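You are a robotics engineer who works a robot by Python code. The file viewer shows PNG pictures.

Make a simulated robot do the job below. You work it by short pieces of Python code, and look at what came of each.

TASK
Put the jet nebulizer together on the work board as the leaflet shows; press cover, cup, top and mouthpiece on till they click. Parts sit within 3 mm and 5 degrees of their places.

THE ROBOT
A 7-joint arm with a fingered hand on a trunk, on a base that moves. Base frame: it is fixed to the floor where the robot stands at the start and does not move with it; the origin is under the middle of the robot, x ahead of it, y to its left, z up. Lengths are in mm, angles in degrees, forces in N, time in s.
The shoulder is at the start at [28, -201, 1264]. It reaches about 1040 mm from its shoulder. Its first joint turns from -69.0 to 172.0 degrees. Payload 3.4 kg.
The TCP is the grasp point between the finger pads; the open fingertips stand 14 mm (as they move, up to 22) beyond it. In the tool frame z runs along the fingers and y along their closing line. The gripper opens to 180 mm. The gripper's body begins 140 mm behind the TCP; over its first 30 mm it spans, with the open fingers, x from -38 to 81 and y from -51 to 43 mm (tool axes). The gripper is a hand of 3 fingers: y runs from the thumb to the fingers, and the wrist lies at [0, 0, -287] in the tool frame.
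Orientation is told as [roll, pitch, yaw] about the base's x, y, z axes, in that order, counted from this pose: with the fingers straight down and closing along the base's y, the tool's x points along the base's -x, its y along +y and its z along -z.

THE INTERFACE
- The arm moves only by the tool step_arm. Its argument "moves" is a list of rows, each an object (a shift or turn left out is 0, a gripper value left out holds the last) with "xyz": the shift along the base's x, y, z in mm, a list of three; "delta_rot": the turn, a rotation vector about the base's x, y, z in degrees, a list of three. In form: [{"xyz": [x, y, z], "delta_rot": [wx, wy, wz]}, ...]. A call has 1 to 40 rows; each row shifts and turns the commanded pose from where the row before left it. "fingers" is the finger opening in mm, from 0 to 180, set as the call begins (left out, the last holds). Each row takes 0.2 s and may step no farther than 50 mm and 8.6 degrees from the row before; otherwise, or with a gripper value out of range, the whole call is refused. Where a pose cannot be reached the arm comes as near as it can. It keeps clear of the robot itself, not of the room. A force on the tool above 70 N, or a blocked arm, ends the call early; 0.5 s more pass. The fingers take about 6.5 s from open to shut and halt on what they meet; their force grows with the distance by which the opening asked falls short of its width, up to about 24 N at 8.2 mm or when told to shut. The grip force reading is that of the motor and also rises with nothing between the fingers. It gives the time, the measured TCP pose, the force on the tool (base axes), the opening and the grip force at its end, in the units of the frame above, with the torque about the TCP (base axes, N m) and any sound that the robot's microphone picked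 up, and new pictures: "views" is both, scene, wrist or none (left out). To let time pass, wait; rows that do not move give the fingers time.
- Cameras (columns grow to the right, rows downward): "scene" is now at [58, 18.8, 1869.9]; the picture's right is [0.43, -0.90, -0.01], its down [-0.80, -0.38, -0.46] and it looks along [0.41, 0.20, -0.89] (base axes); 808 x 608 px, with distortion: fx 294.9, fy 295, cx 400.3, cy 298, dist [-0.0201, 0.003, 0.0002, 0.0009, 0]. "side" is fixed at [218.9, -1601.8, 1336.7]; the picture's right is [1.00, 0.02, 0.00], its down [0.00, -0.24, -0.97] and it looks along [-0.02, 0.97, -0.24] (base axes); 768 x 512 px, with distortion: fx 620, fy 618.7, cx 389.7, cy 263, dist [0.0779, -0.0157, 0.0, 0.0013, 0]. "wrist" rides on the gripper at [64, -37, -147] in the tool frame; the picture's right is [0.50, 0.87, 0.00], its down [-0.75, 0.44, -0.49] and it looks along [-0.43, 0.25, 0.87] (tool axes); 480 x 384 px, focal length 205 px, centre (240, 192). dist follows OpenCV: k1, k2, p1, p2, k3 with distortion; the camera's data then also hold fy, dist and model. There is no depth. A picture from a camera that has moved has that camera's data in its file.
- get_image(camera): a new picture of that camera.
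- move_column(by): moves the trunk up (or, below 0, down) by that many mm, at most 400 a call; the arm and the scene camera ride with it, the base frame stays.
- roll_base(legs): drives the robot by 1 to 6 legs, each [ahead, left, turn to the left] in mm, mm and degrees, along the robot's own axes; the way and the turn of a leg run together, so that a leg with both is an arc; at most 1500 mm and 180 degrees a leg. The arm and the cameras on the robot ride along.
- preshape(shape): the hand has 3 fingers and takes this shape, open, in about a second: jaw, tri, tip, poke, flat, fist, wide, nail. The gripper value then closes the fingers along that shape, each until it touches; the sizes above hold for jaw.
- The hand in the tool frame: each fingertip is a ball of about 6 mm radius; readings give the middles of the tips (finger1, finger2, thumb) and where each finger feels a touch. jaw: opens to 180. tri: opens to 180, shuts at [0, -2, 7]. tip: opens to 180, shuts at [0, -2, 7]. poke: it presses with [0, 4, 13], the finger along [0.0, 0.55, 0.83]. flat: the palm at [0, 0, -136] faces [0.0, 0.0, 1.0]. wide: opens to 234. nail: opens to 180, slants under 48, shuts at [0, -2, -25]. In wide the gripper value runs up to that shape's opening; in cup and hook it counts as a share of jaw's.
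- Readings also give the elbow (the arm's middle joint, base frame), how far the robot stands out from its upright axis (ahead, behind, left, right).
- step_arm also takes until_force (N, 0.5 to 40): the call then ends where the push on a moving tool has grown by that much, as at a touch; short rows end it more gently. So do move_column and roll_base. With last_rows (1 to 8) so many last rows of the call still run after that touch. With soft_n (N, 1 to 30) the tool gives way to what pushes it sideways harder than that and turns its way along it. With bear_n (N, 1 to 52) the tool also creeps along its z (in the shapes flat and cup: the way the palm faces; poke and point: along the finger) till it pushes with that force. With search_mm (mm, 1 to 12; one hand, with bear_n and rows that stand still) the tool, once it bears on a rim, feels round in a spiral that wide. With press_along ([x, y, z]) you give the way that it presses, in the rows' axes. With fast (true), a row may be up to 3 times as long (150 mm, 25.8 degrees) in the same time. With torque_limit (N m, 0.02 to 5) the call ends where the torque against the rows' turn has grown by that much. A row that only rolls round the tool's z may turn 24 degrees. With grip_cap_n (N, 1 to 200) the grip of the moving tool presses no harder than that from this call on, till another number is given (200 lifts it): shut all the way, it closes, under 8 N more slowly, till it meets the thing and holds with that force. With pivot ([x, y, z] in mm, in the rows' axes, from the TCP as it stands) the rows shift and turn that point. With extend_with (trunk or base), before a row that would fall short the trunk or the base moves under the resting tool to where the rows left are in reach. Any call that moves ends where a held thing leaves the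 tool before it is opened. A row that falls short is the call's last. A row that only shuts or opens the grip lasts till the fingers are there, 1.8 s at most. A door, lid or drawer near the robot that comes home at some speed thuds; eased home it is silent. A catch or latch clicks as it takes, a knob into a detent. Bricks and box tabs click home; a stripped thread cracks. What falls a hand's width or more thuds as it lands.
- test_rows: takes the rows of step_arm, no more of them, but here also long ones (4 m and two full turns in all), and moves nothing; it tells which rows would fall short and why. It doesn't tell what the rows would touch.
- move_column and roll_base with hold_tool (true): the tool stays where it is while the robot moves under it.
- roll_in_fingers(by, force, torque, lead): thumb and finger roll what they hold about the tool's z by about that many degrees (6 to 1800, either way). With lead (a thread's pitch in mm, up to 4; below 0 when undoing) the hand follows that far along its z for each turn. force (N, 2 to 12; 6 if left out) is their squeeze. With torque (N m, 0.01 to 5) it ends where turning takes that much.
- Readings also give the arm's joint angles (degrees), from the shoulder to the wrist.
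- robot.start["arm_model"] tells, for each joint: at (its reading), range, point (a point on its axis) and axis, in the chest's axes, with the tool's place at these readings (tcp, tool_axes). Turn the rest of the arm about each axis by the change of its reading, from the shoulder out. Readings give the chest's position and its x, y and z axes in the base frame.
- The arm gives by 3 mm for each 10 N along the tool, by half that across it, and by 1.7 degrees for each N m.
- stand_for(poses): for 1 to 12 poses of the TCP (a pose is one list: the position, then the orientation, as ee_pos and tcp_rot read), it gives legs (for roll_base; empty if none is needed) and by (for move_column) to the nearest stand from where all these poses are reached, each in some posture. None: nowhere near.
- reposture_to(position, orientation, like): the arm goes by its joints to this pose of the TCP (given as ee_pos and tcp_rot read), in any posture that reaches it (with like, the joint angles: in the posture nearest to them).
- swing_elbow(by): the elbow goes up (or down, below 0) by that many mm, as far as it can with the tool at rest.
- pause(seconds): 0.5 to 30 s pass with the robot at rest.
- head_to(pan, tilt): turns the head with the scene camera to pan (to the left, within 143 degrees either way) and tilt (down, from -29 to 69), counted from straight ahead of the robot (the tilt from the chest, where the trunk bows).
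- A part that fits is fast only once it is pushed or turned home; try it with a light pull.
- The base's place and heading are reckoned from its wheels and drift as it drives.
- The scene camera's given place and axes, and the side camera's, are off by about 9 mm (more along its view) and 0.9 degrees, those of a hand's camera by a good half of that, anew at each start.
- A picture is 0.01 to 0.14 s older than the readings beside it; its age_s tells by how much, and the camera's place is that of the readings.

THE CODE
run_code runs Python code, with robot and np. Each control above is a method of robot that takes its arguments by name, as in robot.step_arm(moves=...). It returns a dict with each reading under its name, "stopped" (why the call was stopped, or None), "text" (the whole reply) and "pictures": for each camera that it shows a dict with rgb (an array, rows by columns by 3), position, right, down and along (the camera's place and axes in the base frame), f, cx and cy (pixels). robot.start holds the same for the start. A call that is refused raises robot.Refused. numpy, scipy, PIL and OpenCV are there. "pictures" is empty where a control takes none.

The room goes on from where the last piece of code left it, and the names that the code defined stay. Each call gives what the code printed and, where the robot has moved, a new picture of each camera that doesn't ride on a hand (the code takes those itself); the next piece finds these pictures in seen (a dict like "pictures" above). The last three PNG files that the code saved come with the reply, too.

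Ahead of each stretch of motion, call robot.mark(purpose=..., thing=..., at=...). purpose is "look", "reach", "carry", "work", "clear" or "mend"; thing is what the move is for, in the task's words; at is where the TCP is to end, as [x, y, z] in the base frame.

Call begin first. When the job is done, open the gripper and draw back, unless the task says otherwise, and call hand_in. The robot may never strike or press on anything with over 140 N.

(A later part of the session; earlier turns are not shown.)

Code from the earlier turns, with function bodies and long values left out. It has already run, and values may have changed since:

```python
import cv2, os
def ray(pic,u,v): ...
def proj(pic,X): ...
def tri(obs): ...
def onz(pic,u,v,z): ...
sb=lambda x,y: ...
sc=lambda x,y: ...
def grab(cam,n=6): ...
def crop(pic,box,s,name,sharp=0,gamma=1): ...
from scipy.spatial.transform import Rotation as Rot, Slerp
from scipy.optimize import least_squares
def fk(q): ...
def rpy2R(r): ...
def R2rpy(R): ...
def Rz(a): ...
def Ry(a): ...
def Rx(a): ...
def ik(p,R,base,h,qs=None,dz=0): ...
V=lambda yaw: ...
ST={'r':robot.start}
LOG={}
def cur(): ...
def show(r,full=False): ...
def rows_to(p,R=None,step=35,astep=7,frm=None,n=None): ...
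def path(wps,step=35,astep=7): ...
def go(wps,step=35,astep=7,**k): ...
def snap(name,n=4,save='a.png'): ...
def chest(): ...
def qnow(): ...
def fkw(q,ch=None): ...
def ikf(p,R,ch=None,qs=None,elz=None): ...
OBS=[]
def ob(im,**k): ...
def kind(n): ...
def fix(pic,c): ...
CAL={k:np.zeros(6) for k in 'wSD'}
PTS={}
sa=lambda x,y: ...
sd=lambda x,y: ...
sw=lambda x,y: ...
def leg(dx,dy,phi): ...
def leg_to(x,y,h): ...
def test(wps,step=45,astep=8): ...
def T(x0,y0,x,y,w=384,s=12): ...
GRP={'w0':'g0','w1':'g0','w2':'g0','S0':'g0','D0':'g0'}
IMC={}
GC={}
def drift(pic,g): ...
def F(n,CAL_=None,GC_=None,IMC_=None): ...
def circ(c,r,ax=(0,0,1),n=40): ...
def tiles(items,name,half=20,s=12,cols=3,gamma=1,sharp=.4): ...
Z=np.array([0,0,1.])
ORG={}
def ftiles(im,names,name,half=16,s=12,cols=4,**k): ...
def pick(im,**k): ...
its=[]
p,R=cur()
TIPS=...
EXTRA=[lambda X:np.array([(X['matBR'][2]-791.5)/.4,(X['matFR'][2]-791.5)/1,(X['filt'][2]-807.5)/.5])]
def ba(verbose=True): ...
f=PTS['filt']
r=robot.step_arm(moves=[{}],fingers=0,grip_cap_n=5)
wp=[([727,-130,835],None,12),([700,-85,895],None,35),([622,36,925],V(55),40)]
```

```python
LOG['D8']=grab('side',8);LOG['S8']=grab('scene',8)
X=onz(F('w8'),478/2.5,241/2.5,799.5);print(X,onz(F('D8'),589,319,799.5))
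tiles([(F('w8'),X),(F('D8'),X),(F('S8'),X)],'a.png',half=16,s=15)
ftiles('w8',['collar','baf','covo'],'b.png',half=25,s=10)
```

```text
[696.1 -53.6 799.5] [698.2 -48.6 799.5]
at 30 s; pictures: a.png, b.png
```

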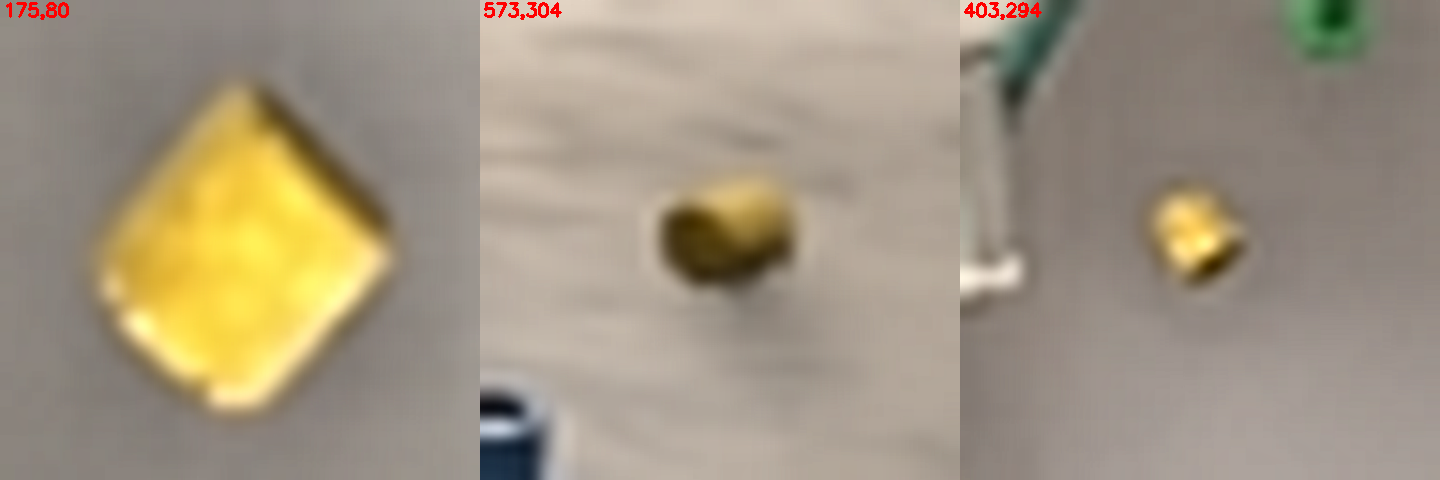

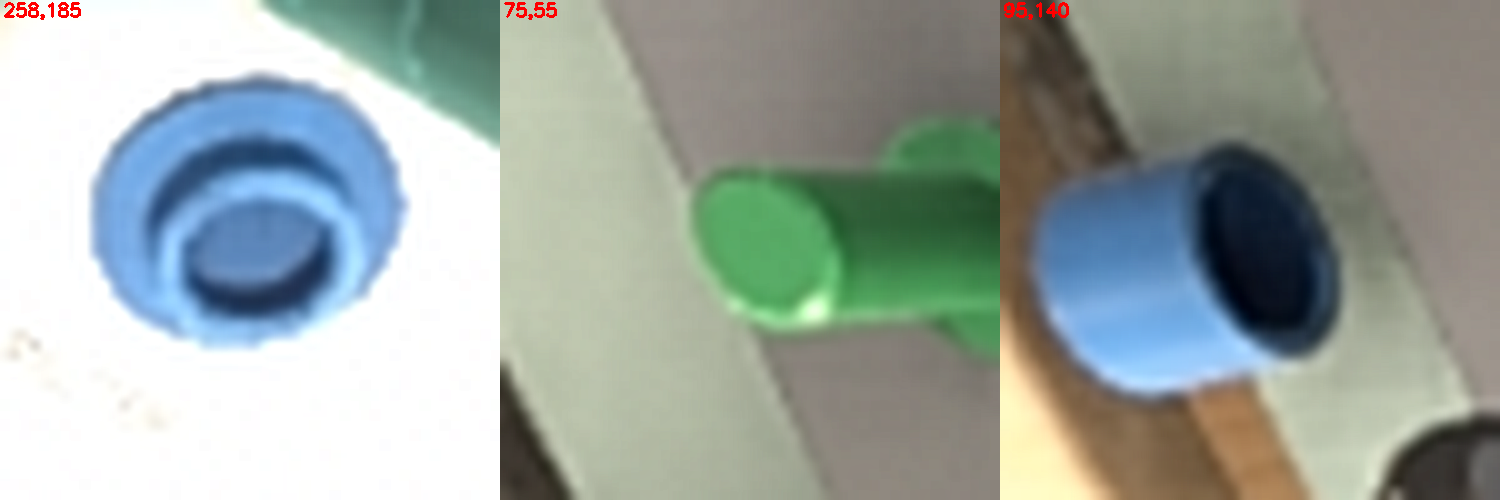

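```python
OBS[:]=[o for o in OBS if (o[0],o[1]) not in (('w4','filt'),)]
pick('w8',collar=(260,257),baf=(766,248),covo=(1263,250))
ba()
def az(a,e=0): return np.array([np.cos(np.radians(a))*np.cos(np.radians(e)),np.sin(np.radians(a))*np.cos(np.radians(e)),np.sin(np.radians(e))])
def sil_dist(pic,pts3,uv):
    h=cv2.convexHull(proj(pic,pts3).astype(np.float32),returnPoints=False)[:,0]
    Q=proj(pic,pts3)[h];E=np.roll(Q,-1,0)-Q;N=np.stack([E[:,1],-E[:,0]],1);N/=np.linalg.norm(N,axis=1)[:,None]
    if np.mean(np.sum((Q-Q.mean(0))*N,1))<0:N=-N
    return ((np.array(uv)[:,None,:]-Q[None])*N[None]).sum(2).max(1)
def TT(x0,y0,s,pts,ox=0,oy=0): return np.array([(x0+(x-ox)/s,y0+(y-oy)/s) for x,y in pts])
def cyl(c,a,r,L): return np.vstack([circ(c-a*L/2,r,a,72),circ(c+a*L/2,r,a,72)])
e8=TT(175,80,15,[(130,215),(170,165),(210,115),(275,100),(330,155),(380,215),(370,290),(320,345),(280,388),(200,398),(150,360),(110,305)])
def f(x):
    return np.r_[sil_dist(F('w8'),cyl(np.array([x[0],x[1],799.4]),az(x[2]),x[3],x[4]),e8)]
s=least_squares(f,[696,-54,40,8,16]);print('filter',s.x,s.fun);FX=s.x
c=PTS['collar']
e_in=TT(258,185,10,[(185,262),(205,222),(260,197),(315,210),(335,250),(315,292),(255,317),(200,300)])
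e_out=TT(258,185,10,[(158,265),(185,205),(260,168),(335,195),(362,250)])
e_base=TT(258,185,10,[(148,220),(180,162),(255,135),(320,152)])
e_disc=TT(258,185,10,[(90,215),(135,122),(255,76),(365,115),(405,205),(120,295)])
def f(x):
    c=np.array(x[:3]);P8=F('w8')
    return np.r_[sil_dist(P8,circ(c,x[3],n=72),e_in),sil_dist(P8,circ(c,x[4],n=72),e_out),sil_dist(P8,circ(c-Z*x[5],x[4],n=72),e_base),sil_dist(P8,circ(c-Z*x[5],x[6],n=72),e_disc),(x[2]-PTS['collar'][2])*10]
s=least_squares(f,[*c,8.5,11,8,18]);print('collar',s.x,s.fun)
ec8=TT(95,140,10,[(1120,168),(1180,152),(1060,195),(1033,260),(1060,340),(1120,390),(1200,388),(1260,368),(1325,335),(1340,280),(1310,195),(1240,143)],1000)
ec6=TT(161,272,8,[(1250,95),(1300,90),(1200,115),(1165,180),(1162,260),(1190,320),(1250,323),(1320,310),(1365,275),(1381,190),(1365,105)],1152)
ec5=TT(176,242,12,[(60,478),(130,462),(10,520),(5,680),(60,720),(150,707),(225,660),(240,570),(220,475)],0,384)
def f(x):
    C=cyl(np.array(x[:3]),az(x[3],x[6]),x[4],x[5])
    return np.r_[sil_dist(F('w8'),C,ec8),sil_dist(F('w6'),C,ec6),sil_dist(F('w5'),C,ec5),x[6]*.05]
s=least_squares(f,[826,27,797,10,14,24,0]);print('cover',s.x,s.fun);CX=s.x
m=[cyl(np.array([FX[0],FX[1],799.4]),az(FX[2]),FX[3],FX[4])[::2]];mc=[cyl(CX[:3],az(CX[3],CX[6]),CX[4],CX[5])[::2]]
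tiles([(F('w8'),X,m),(F('D8'),X,m),(F('S8'),X,m),(F('w8'),CX[:3],mc),(F('w6'),CX[:3],mc),(F('D8'),CX[:3],mc)],'a.png',half=20,s=12)
```

```text
w [-2.82, -2.62, -2.92, 0.03, 0.11, -0.31]
S [-3.63, -0.36, -1.65, -0.13, -0.87, -0.37]
D [-1.62, -5.48, -1.07, -0.36, -0.14, 0.45]
g0 [-0.69, -0.03, 0.02]
baf [772.7 -77.6 837.3]
collar [600.6  63.  876.6]
covo [813.   24.5 796.6]
estop [ 89.6 -54.2 407.3]
filt [ 730.  -132.1  807.6]
matBR [ 821.7 -257.8  791.3]
matFR [ 405.6 -295.4  789.8]
mo [ 830.9 -265.8  796.7]
outlet [ 612.1 -210.9  825.4]
0.592772012611904 []
filter [697.3 -52.9  37.9   8.1  17.8] [-0.2 -0.   0.1  0.2 -0.1 -0.1  0.   0.  -0.  -0.1  0.2 -0.2]
collar [600.6  63.2 876.6   8.2  11.1   8.4  18. ] [ 0.  -0.2 -0.2  0.   0.1 -0.   0.   0.2  0.1  0.1  0.5 -0.1  0.1  0.
 -0.3 -0.4  0.1 -0.1  0.3  0.2 -0.2 -0.  -0.2  0. ]
cover [823.7  26.7 795.9   9.9  15.6  20.4  -2.9] [ 0.1  0.1 -0.2  0.6  0.8  0.6  0.3 -0.2 -0.5  0.   0.3  0.2  0.4  0.2
 -0.5 -0.2 -0.2 -0.2  0.1 -0.5 -0.2  0.   0.4 -0.5 -0.1 -0.9 -0.   0.1
 -0.  -0.6 -0.1  0.3 -0.1]
at 30 s; pictures: a.png
```

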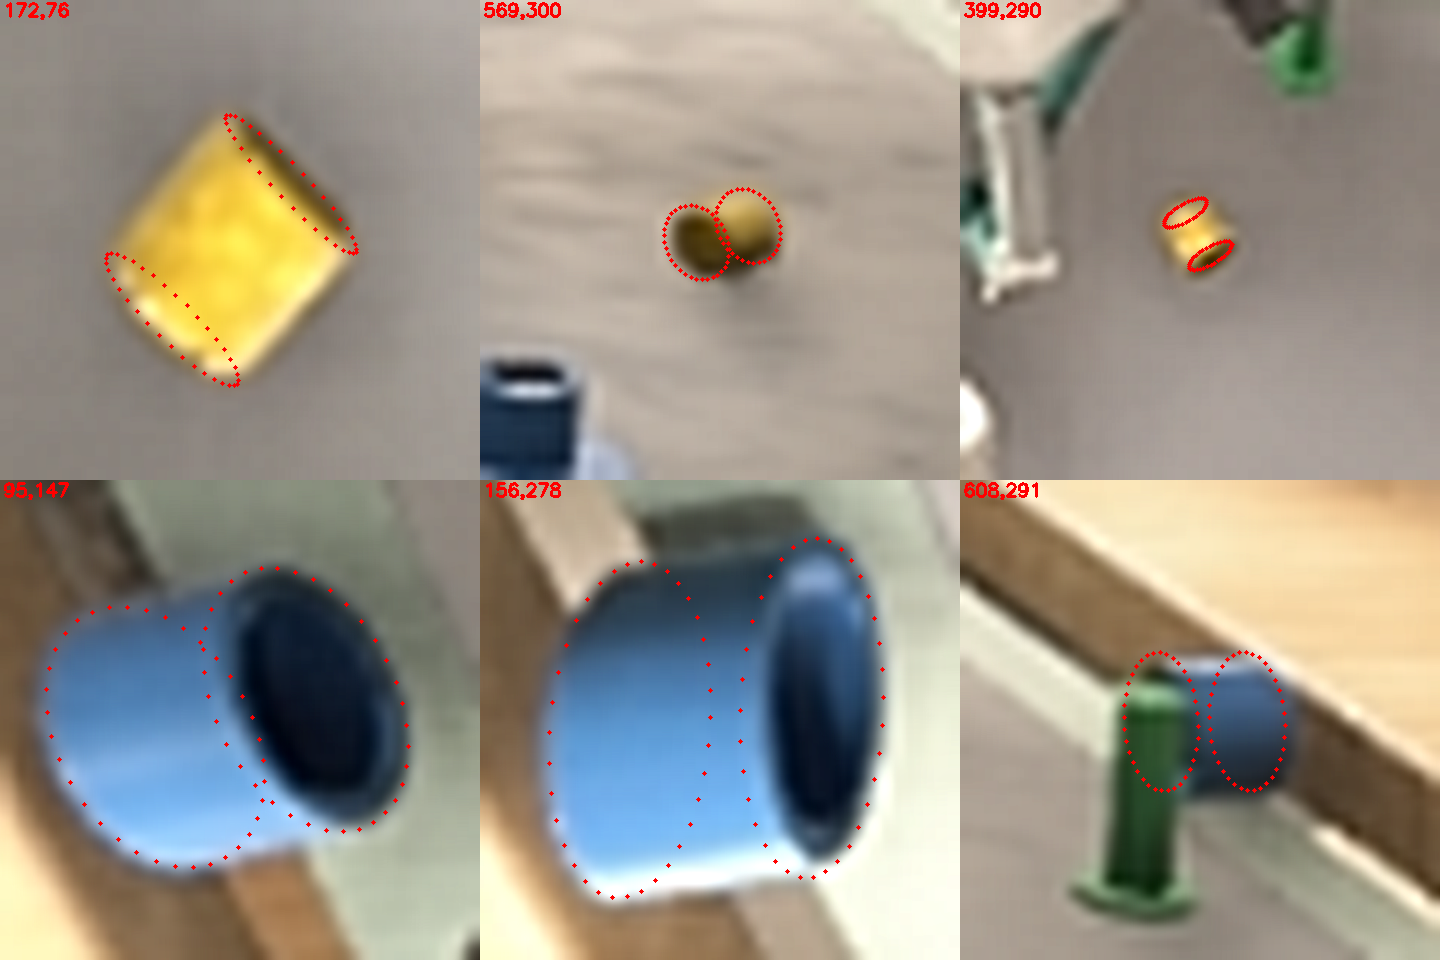

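```python
def tilt(azim,th): # tool z leans toward azim by th
    return Rot.from_rotvec(np.radians(th)*az(azim-90)).as_matrix()
def handpts(op):
    r=(op+12.9)/2;out=[]
    poly=np.array([[r,7.4,6.8],[r+19.5,-18.6,8.5],[54+(r-23.5)*.55,-77,9.5],[30,-150,10]])
    for a in (30,150,270):
        for i in range(3):
            for t in np.linspace(0,1,6):
                q=poly[i]*(1-t)+poly[i+1]*t;out.append([q[0]*np.cos(np.radians(a)),q[0]*np.sin(np.radians(a)),q[1],q[2]])
    out+=[[0,0,-170,48],[0,0,-220,42],[0,0,-287,55],[0,0,-330,55],[68,-40,-158,26]]
    return np.array(out)
P8=F('w8')
cc=[onz(P8,x/2.5,y/2.5,866) for x,y in ((722,364),(997,545),(578,558))];print(cc)
ctr=(cc[1]+cc[2])/2;ux=(cc[1]-cc[0]);uy=(cc[2]-cc[0]);hx,hy=np.linalg.norm(ux)/2+3,np.linalg.norm(uy)/2+3;ux/=np.linalg.norm(ux);uy/=np.linalg.norm(uy)
print(ctr,hx,hy,np.degrees(np.arctan2(ux[1],ux[0])),np.degrees(np.arctan2(uy[1],uy[0])))
def dcyl(P,c,r,zt):
    a=np.linalg.norm(P[:,:2]-np.array(c)[:2],axis=1)-r;b=P[:,2]-zt
    return np.where((a>0)&(b>0),np.hypot(a,b),np.maximum(a,b))
def dbox(P):
    d=np.stack([np.abs((P-ctr)@ux)-hx,np.abs((P-ctr)@uy)-hy,P[:,2]-866],1)
    return np.linalg.norm(np.maximum(d,0),axis=1)+np.minimum(d.max(1),0)
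OB={'mat':lambda P:P[:,2]-791.3,'comp':dbox,'topdisc':lambda P:dcyl(P,PTS['outlet'],24,809),'topout':lambda P:dcyl(P,PTS['outlet'],11,826),'baffle':lambda P:dcyl(P,PTS['baf'],8,838),'fryer':lambda P:dcyl(P,[950,275],145,1020),'fryhandle':lambda P:dcyl(P,[810,215],40,1010)}
def clear(p,R,op):
    H=handpts(op);P=H[:,:3]@R.T+p
    return {k:round(float((f(P)-H[:,3]).min()),1) for k,f in OB.items()}
def clearpath(wps,op):
    p,R=cur();best={}
    for row in path(wps,15,4):
        p=p+row['xyz'];R=Rot.from_rotvec(np.radians(row['delta_rot'])).as_matrix()@R
        for k,v in clear(p,R,op).items(): best[k]=min(best.get(k,1e9),v)
    return best
fa=36;Rg=tilt(fa,57)@V(fa+90)
fc=np.array([FX[0],FX[1],799.0]);pg=fc-2.5*az(fa)-Rg@[0,7.8,7.4]
print(pg,R2rpy(Rg),Rg[:,2],clear(pg,Rg,19))
mid=tilt(fa,30)@V(95)
wp=[([672,-35,895],mid),(pg+[-4,-3,30],Rg)]
print(clearpath(wp,27));test(wp+[(pg,Rg)])
q=qnow()
for p,R in wp+[(pg,Rg)]:
    q,e,el=ikf(np.array(p),R,qs=q);print(q,e,el)
```

```text
[array([595.6,  -6.7, 866. ]), array([462.2,  92.3, 866. ]), array([661.9,  84.2, 866. ])]
[562.   88.2 866. ] 86.05139285690046 59.24684350124096 143.4089866174403 53.9130463753727
[693.7 -55.5 809.6] [-57.   0. 126.] [ 0.7  0.5 -0.5] {'mat': 0.8, 'comp': 46.5, 'topdisc': 52.1, 'topout': 52.9, 'baffle': 55.6, 'fryer': 252.2, 'fryhandle': 234.9}
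{'mat': 29.1, 'comp': 32.5, 'topdisc': 66.4, 'topout': 65.6, 'baffle': 57.6, 'fryer': 223.2, 'fryhandle': 181.9}
every row is in reach
[ -47.2   -6.6   89.5  136.8 -124.8   85.1   32.1] 0.0 [ 317.1 -350.4 1010.3]
[ -62.3  -23.    60.7  122.6 -110.1   18.8  -27.1] 0.0 [ 207.4 -390.3 1089.6]
[ -60.1  -21.6   58.3  118.2 -108.4   15.9  -31.6] 0.0 [ 215.  -384.4 1075.2]
at 30 s; pictures: scene, side
```

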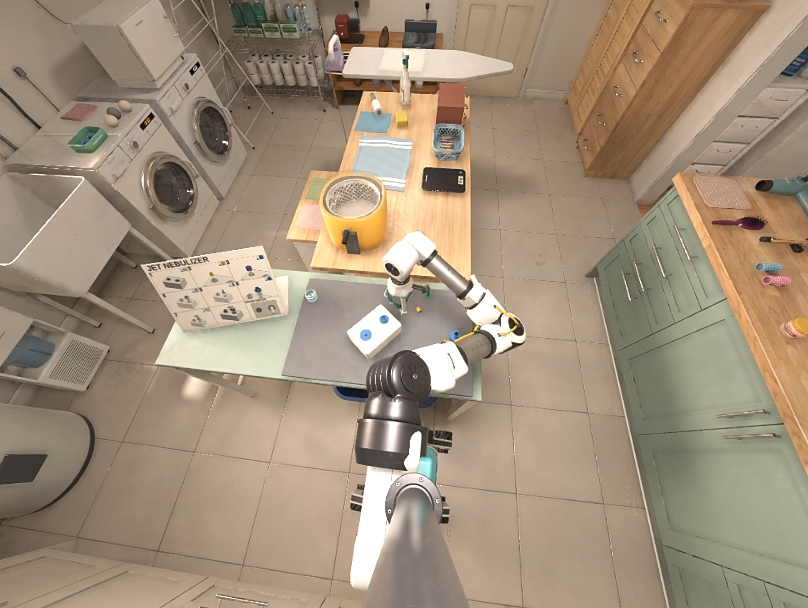

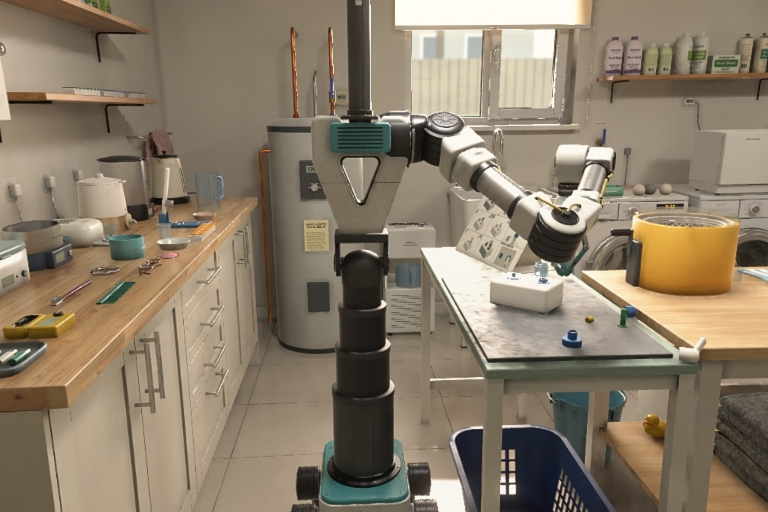

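```python
robot.mark(purpose='mend',thing='filter',at=pg.tolist())
go(wp,fingers=27,grip_cap_n=9)
snap('w9',save='b.png');LOG['D9']=grab('side',4)
def tipsw(): 
    p,R=cur();return p+np.array(ST['r']['fingertips'])@R.T
tiles([(F('w9'),fc,m),(F('D9'),fc,m+[tipsw()])],'a.png',half=25,s=14)
```

```text
time_s: 33.3 | ee_pos: [689.7, -58.1, 840.7] | tcp_rot: [-56.9, -0.2, 126.0] | ft_force: [0.3, -0.9, 0.0] | torque: [0.05, 0.01, 0.03] | finger_gap: 27.1 | finger_force: 0.0 | fingertips: [[17.2, 9.6, 6.5], [-17.5, 10.0, 7.2], [-0.2, -19.8, 6.7]] | joint angles: [-66.7, -21.1, 57.7, 123.4, -112.1, 15.5, -21.6] | elbow: [220.9, -399.9, 1109.6] | joints allow a turn about the tool's z of: [0.0, -150.0]
at 33 s; pictures: scene, side, b.png, a.png
```

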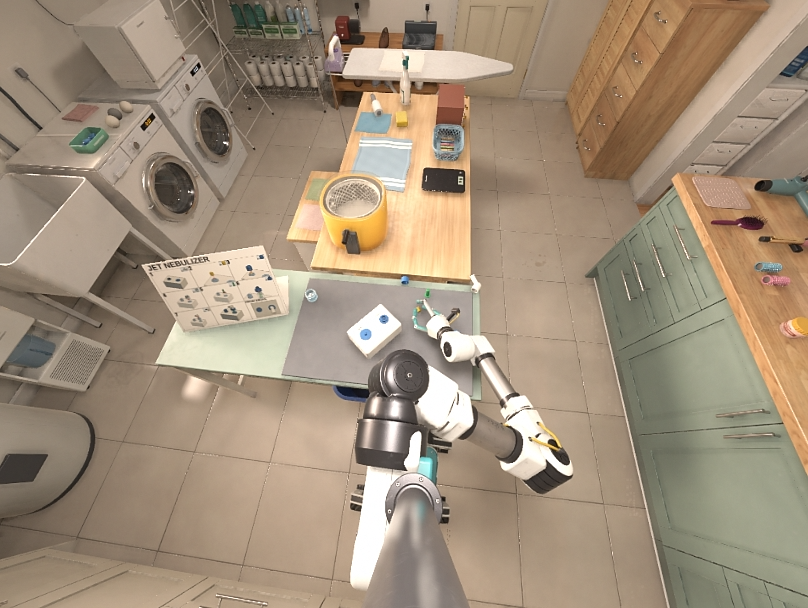

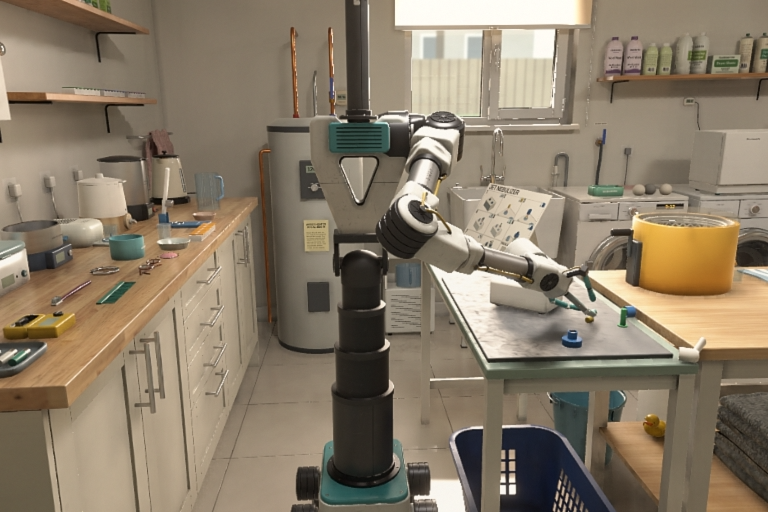

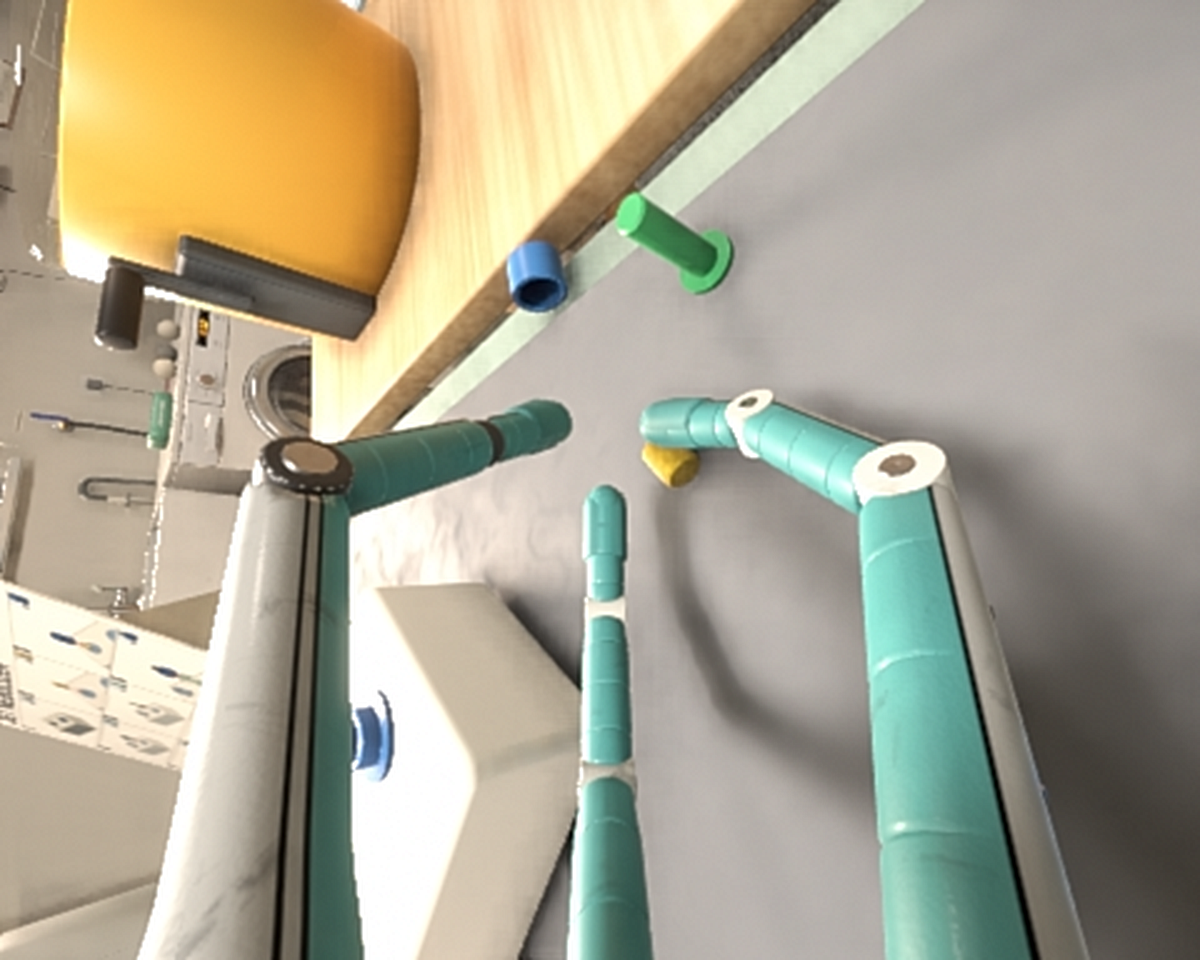

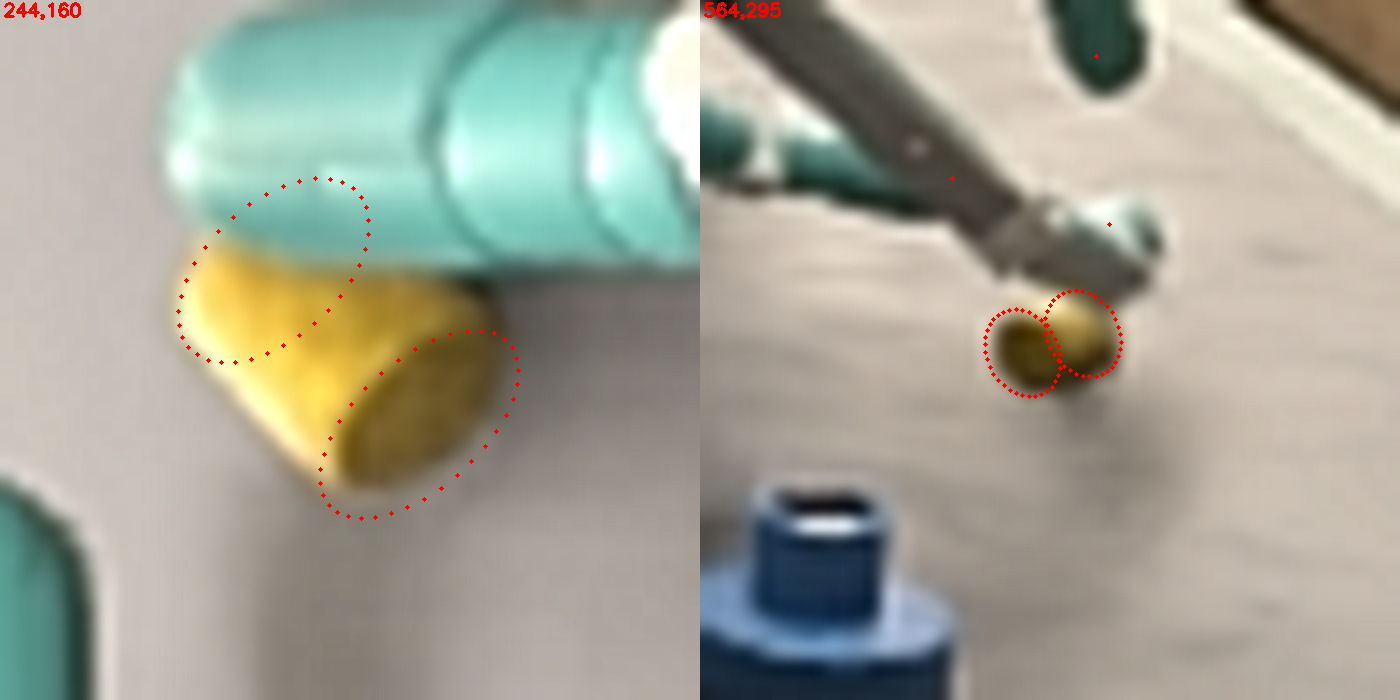

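```python
pg=fc-1.8*az(fa)-Rg@[0,7.8,7.4]
go([(pg+[0,0,8],Rg,10),(pg+[0,0,-4],Rg,2)],until_force=4)
snap('w10',save=None);LOG['D10']=grab('side',4)
print(tipsw())
tiles([(F('w10'),fc,m+[tipsw()]),(F('D10'),fc,m+[tipsw()])],'a.png',half=30,s=12)
```

```text
time_s: 36.1 | ee_pos: [695.4, -55.6, 811.0] | tcp_rot: [-57.1, 0.3, 125.8] | ft_force: [-1.4, 0.0, 3.9] | torque: [0.05, 0.03, 0.0] | finger_gap: 26.8 | finger_force: 0.1 | fingertips: [[17.0, 9.4, 6.7], [-17.4, 9.3, 7.1], [-0.2, -19.8, 6.7]] | touch: [[23.4, 18.2, 6.9], [-24.1, 17.4, 7.3], -] | joint angles: [-64.4, -19.4, 55.2, 119.2, -112.7, 12.3, -24.0] | elbow: [230.7, -396.6, 1094.8] | joints allow a turn about the tool's z of: [10.0, -160.0] | stopped in row 9: the force on the tool changed by as much as was asked; the commanded pose now lies on the row's line, as far along as the tool got
[[705.8 -69.1 799.6]
 [686.  -41.  799.2]
 [708.5 -45.8 824. ]]
at 36 s; pictures: scene, side, a.png
```

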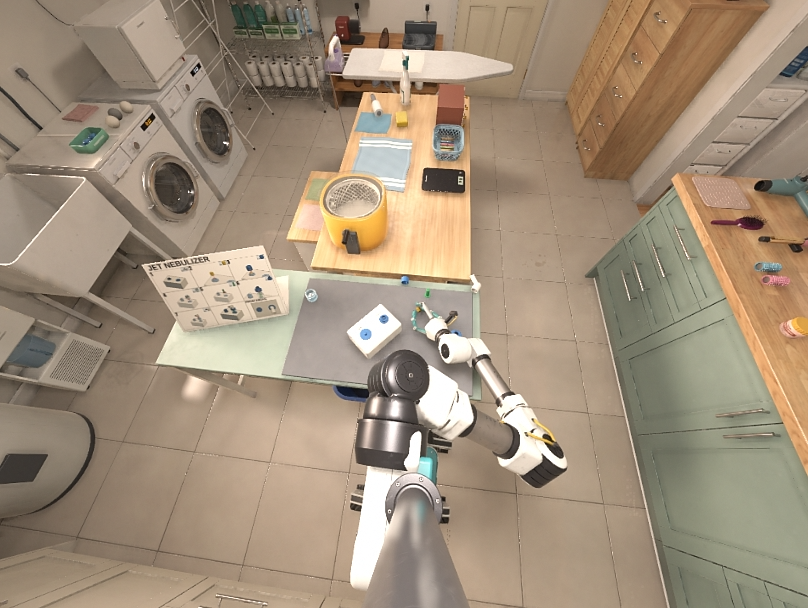

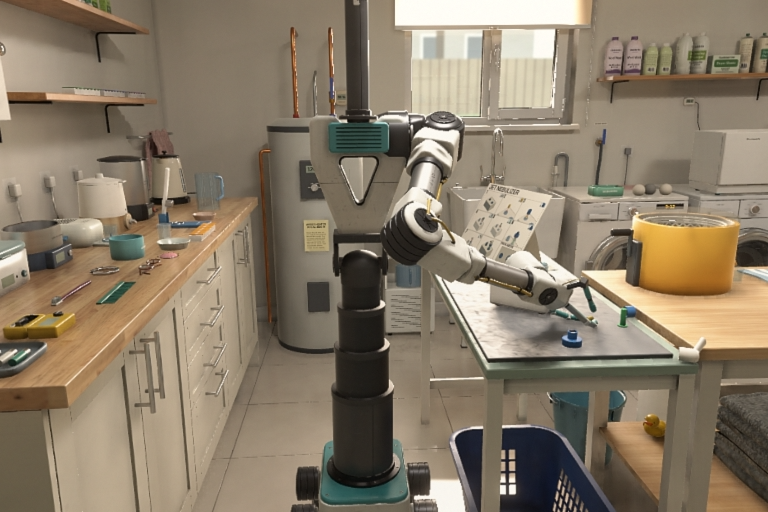

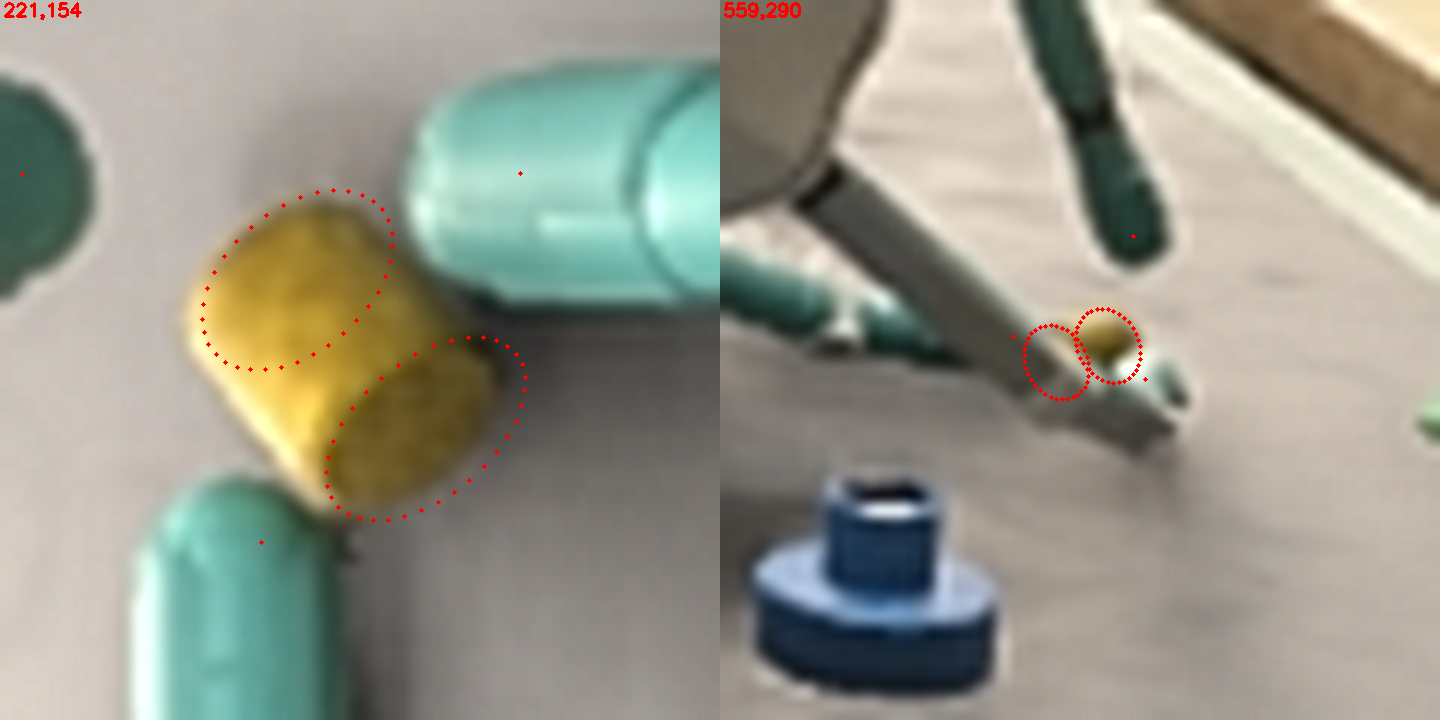

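```python
r=robot.step_arm(moves=[{'xyz':[0,0,-1.3]},{'xyz':[0,0,-1.0]},{},{},{}],fingers=13,grip_cap_n=10);show(r)
snap('w11',save=None);LOG['D11']=grab('side',4)
print(tipsw())
tiles([(F('w11'),fc,[tipsw()]),(F('D11'),fc,[tipsw()])],'a.png',half=30,s=12)
```

```text
time_s: 37.3 | ee_pos: [695.2, -56.1, 807.4] | tcp_rot: [-57.1, 0.3, 126.0] | ft_force: [0.0, -0.6, -0.1] | mean force: [-0.06, -0.11, 1.16] | torque: [0.0, 0.01, -0.01] | finger_gap: 16.5 | finger_force: 9.9 | fingertips: [[12.7, 4.7, 5.9], [-12.1, 4.0, 6.2], [0.0, -8.8, 4.3]] | touch: [[7.7, 4.4, 6.3], [-8.2, 4.0, 5.3], [0.0, -5.6, 7.0]] | joint angles: [-64.4, -19.2, 54.8, 118.8, -112.7, 11.9, -24.2] | elbow: [230.1, -396.9, 1094.6] | joints allow a turn about the tool's z of: [10.0, -160.0]
[[704.6 -65.  800.3]
 [690.6 -44.6 800.6]
 [702.  -51.1 812.5]]
at 37 s; pictures: scene, side, a.png
```

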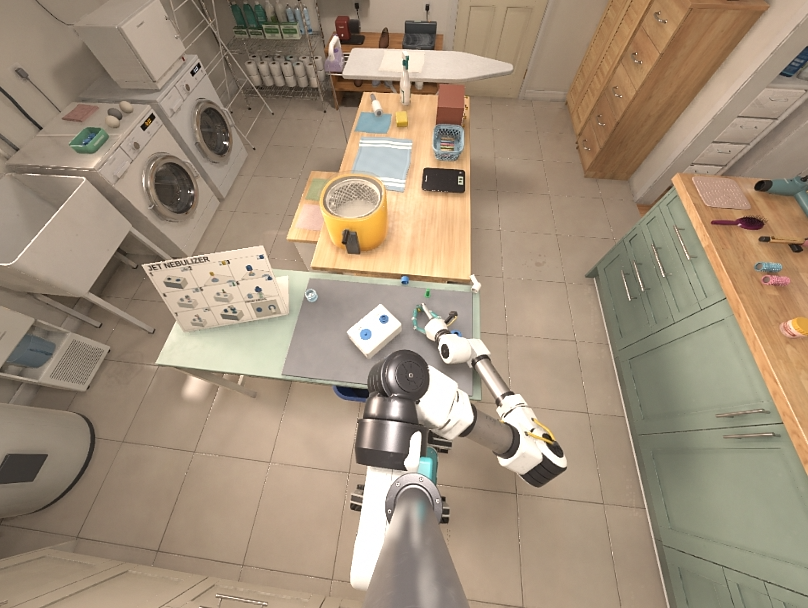

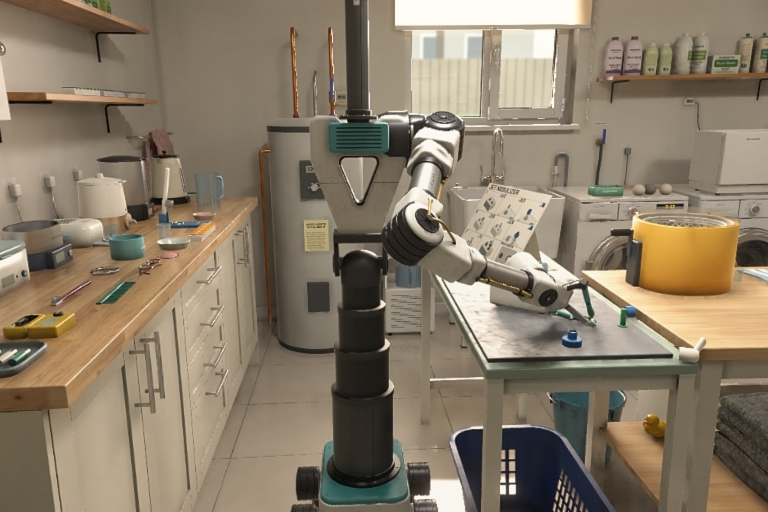

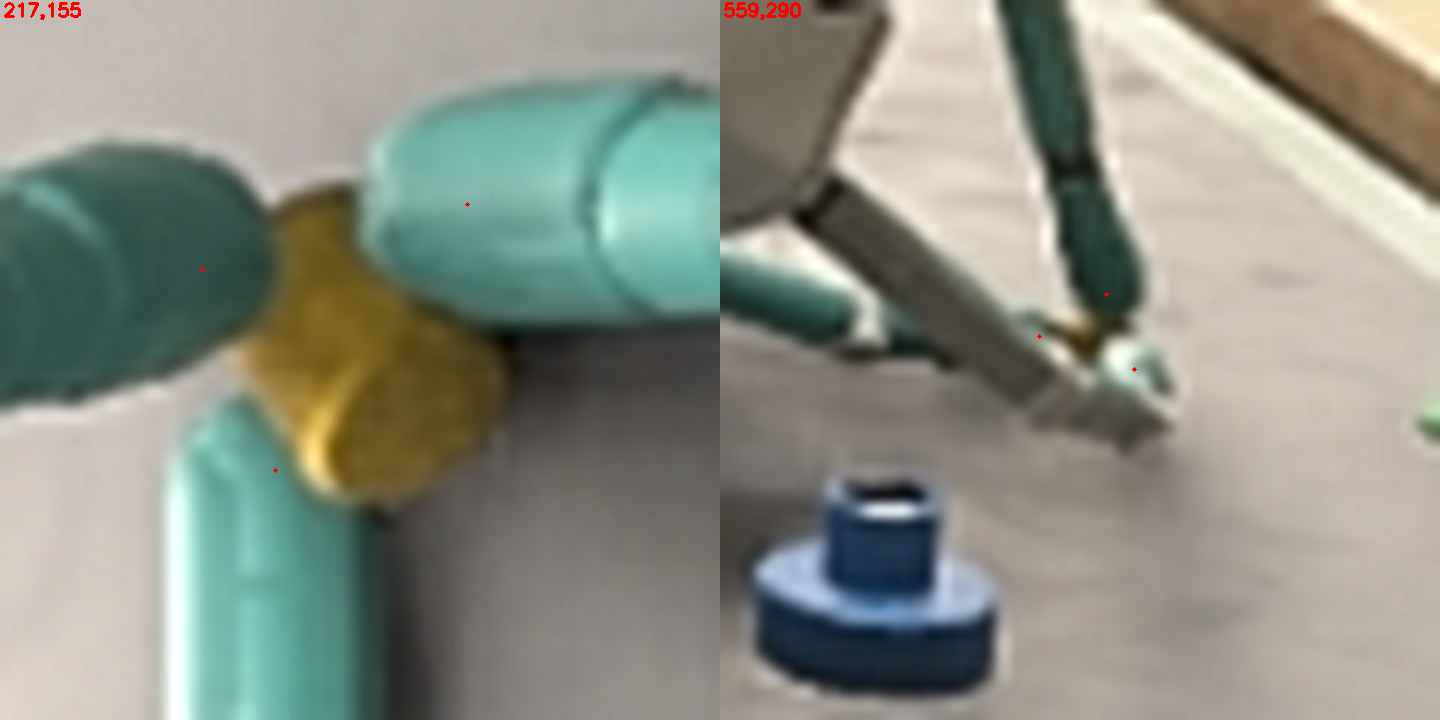

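```python
r=robot.step_arm(moves=[{'xyz':[0,0,4]},{},{},{}]);show(r)
snap('w12',save=None)
r=robot.pause(seconds=2);show(r)
snap('w13',save=None)
tiles([(F(n),[246,183]) for n in ('w11','w12','w13')],'a.png',half=24,s=10)
```

```text
time_s: 38.3 | ee_pos: [693.9, -54.6, 812.1] | tcp_rot: [-57.1, 0.3, 126.0] | ft_force: [0.2, -0.4, -0.6] | mean force: [0.06, 0.1, -0.3] | torque: [0.02, 0.01, 0.01] | finger_gap: 16.5 | finger_force: 9.7 | fingertips: [[12.7, 4.7, 5.9], [-12.4, 4.8, 5.0], [0.0, -8.8, 4.3]] | touch: [[8.0, 5.0, 6.8], [-8.1, 3.5, 5.5], [-0.2, -3.8, 6.6]] | joint angles: [-64.4, -19.6, 55.4, 119.4, -112.8, 12.5, -24.0] | elbow: [227.5, -397.1, 1096.4] | joints allow a turn about the tool's z of: [10.0, -160.0]
time_s: 40.3 | ee_pos: [693.8, -54.7, 812.0] | tcp_rot: [-57.1, 0.3, 126.0] | ft_force: [0.8, 0.2, 0.6] | mean force: [-0.04, 0.01, -0.14] | torque: [0.0, -0.01, 0.05] | finger_gap: 16.5 | finger_force: 10.1 | fingertips: [[12.7, 4.7, 5.9], [-12.4, 4.8, 5.0], [0.0, -8.8, 4.3]] | touch: [[8.1, 6.8, 5.8], [-7.9, 5.6, 6.2], [-0.4, -4.8, 6.3]] | joint angles: [-64.4, -19.6, 55.3, 119.4, -112.8, 12.5, -24.0] | elbow: [227.5, -397.1, 1096.4]
at 40 s; pictures: scene, side, a.png
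```

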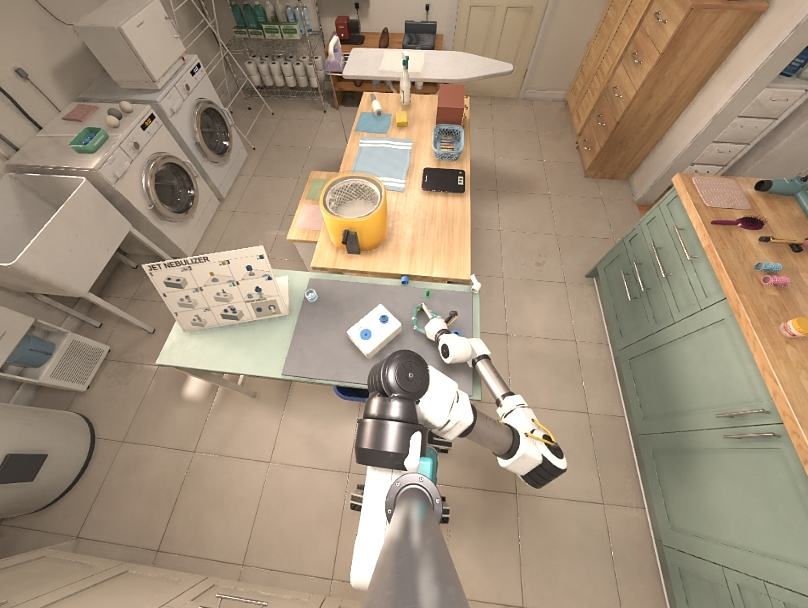

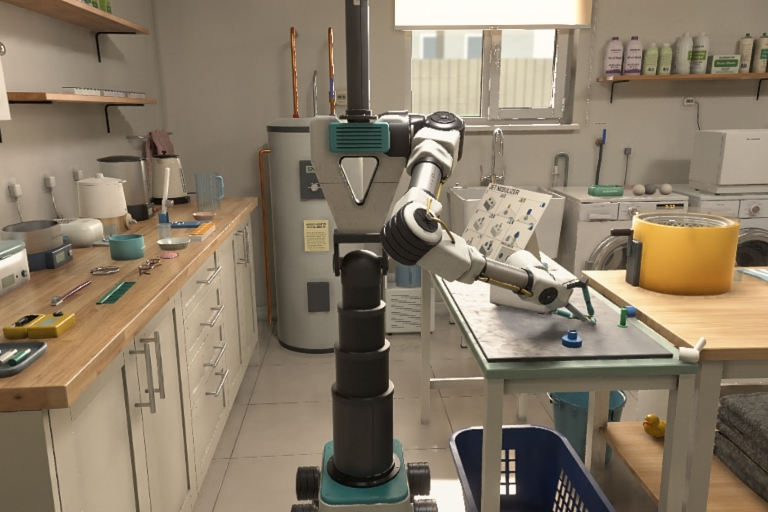

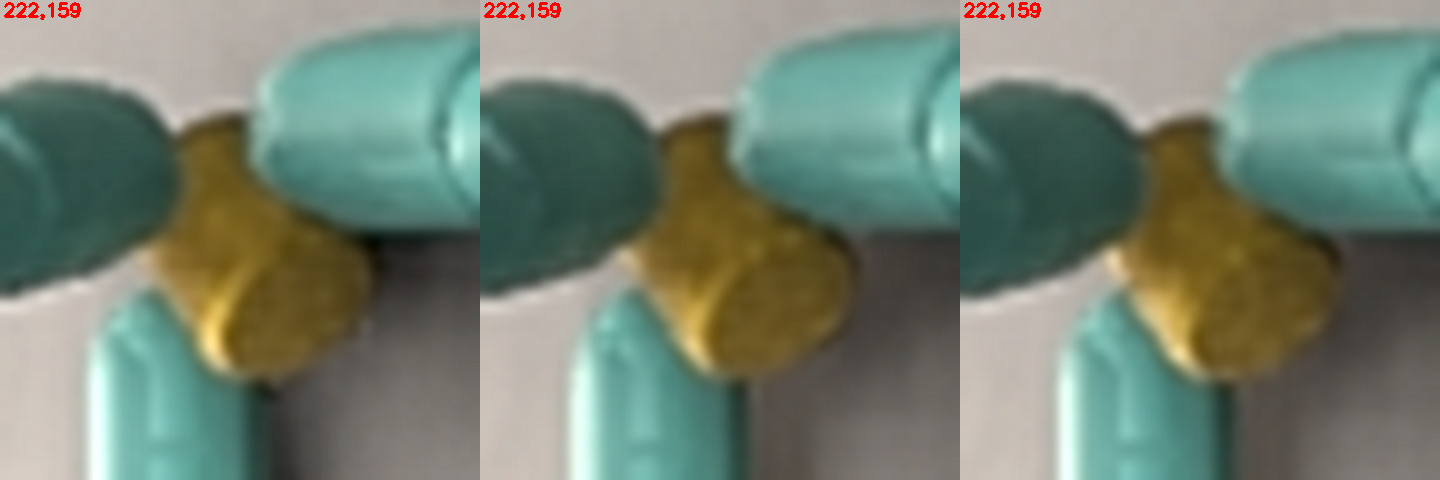

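```python
w=snap('w13',n=12,save=None)
def toolcam(n):
    pic=fix(LOG[n],CAL['w']);p,R=LOG[n]['tcp'];q=dict(pic)
    q['position']=R.T@(pic['position']-p)
    for k in('right','down','along'):q[k]=R.T@pic[k]
    return q
for n in ('w5','w9','w13'):
    t=toolcam(n);print(t['position'],np.round(t['along'],3).tolist())
tiles([(toolcam('w13'),[247,184])],'a.png',half=20,s=24,gamma=.7,sharp=.3)
```

```text
[  64.9  -40.1 -147.3] [-0.427, 0.246, 0.87]
[  66.5  -41.  -147.9] [-0.426, 0.246, 0.87]
[  66.1  -39.9 -148.2] [-0.425, 0.248, 0.87]
at 40 s; pictures: a.png
```

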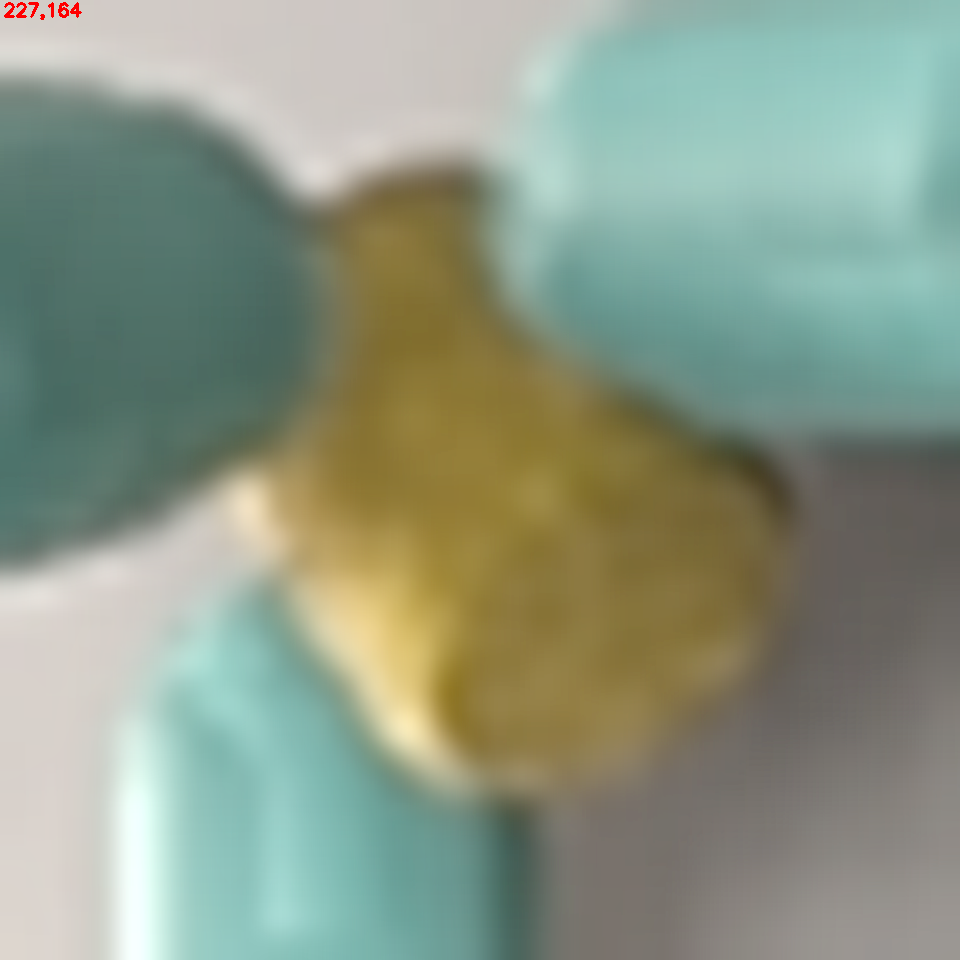

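```python
def mean_toolcam():
    ts=[toolcam(n) for n in LOG if n[0]=='w']
    q=dict(ts[-1]);q['position']=np.mean([t['position'] for t in ts],0)
    for k in('right','down','along'):q[k]=np.mean([t[k] for t in ts],0)
    print('sd',np.std([t['position'] for t in ts],0),q['position'])
    return fix(q,np.zeros(6))
TC=mean_toolcam()
def tc(n): q=dict(TC);q['rgb']=LOG[n]['rgb'];return q
def toolpose(n): # tool pose implied by the camera data
    pic=F(n);M=np.stack([pic[k] for k in('right','down','along')],1);Mt=np.stack([TC[k] for k in('right','down','along')],1)
    R=M@Mt.T;return pic['position']-R@TC['position'],R
def rcyl(c,a,r,L,e=.8):
    return np.vstack([circ(c+s*a*(L/2-d),r-e+d,a,60) for s in(1,-1) for d in (0,e)])
def axt(al,be): # axis in the tool frame, pointing toward the hand
    return Ry(be)@Rx(al)@np.array([0,0,-1.])
e13=TT(227,164,24,[(345,182),(410,160),(465,157),(245,530),(290,610),(345,690),(390,755),(450,800),(530,805),(620,780),(700,725),(770,630),(797,520),(770,460)])
tips=np.array(ST['r']['fingertips'])
def dax(P,c,a): return np.linalg.norm(np.cross(P-c,a),axis=1)
for L in (16,17,18):
    def f(x):
        a=axt(x[3],x[4]);c=np.array(x[:3])
        return np.r_[sil_dist(TC,rcyl(c,a,8,L),e13)/.3,(dax(tips,c,a)-12.5)/1.0,(x[4])/3]
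    s=least_squares(f,[0,4,6,30,0]);print(L,s.x,s.fun)
    if L==17: FH=s.x
p,R=toolpose('w10');print('filter at w10 (tool)',R.T@(fc-p),R.T@-az(38));p,R=toolpose('w11');print(R.T@(fc+[0,0,1]-p),axt(FH[3],FH[4]))
tiles([(tc('w13'),[247,184],[rcyl(FH[:3],axt(FH[3],FH[4]),8,17)[::2]])],'a.png',half=20,s=18,gamma=.7,sharp=.3)
```

```text
sd [0.9 0.6 0.5] [  65.3  -40.7 -148. ]
16 [ 1.9  3.2  1.1 24.6 -0.9] [ 2.   1.9  1.3  0.3  0.6 -0.3 -0.5  1.3  1.5  1.3  0.7 -0.1  0.3  0.1
 -1.2  2.1 -2.7 -0.3]
17 [ 0.9  3.8  3.4 27.8 -0.4] [ 1.1  1.   0.6 -0.1  0.6  0.2 -0.1  0.7  0.9  0.8  0.3 -0.2  0.2  0.6
 -0.5  0.9 -1.8 -0.1]
18 [ 0.1  4.2  5.2 28.2 -1.1] [-0.2  0.   0.1 -0.4  0.6  0.4  0.2  0.3  0.2  0.1 -0.3 -0.6  0.3  1.
  0.2 -0.  -0.7 -0.4]
filter at w10 (tool) [0.3 8.5 9.8] [ 0.   0.5 -0.8]
[-1.2  4.5  6.9] [ 0.   0.5 -0.9]
at 40 s; pictures: a.png
```

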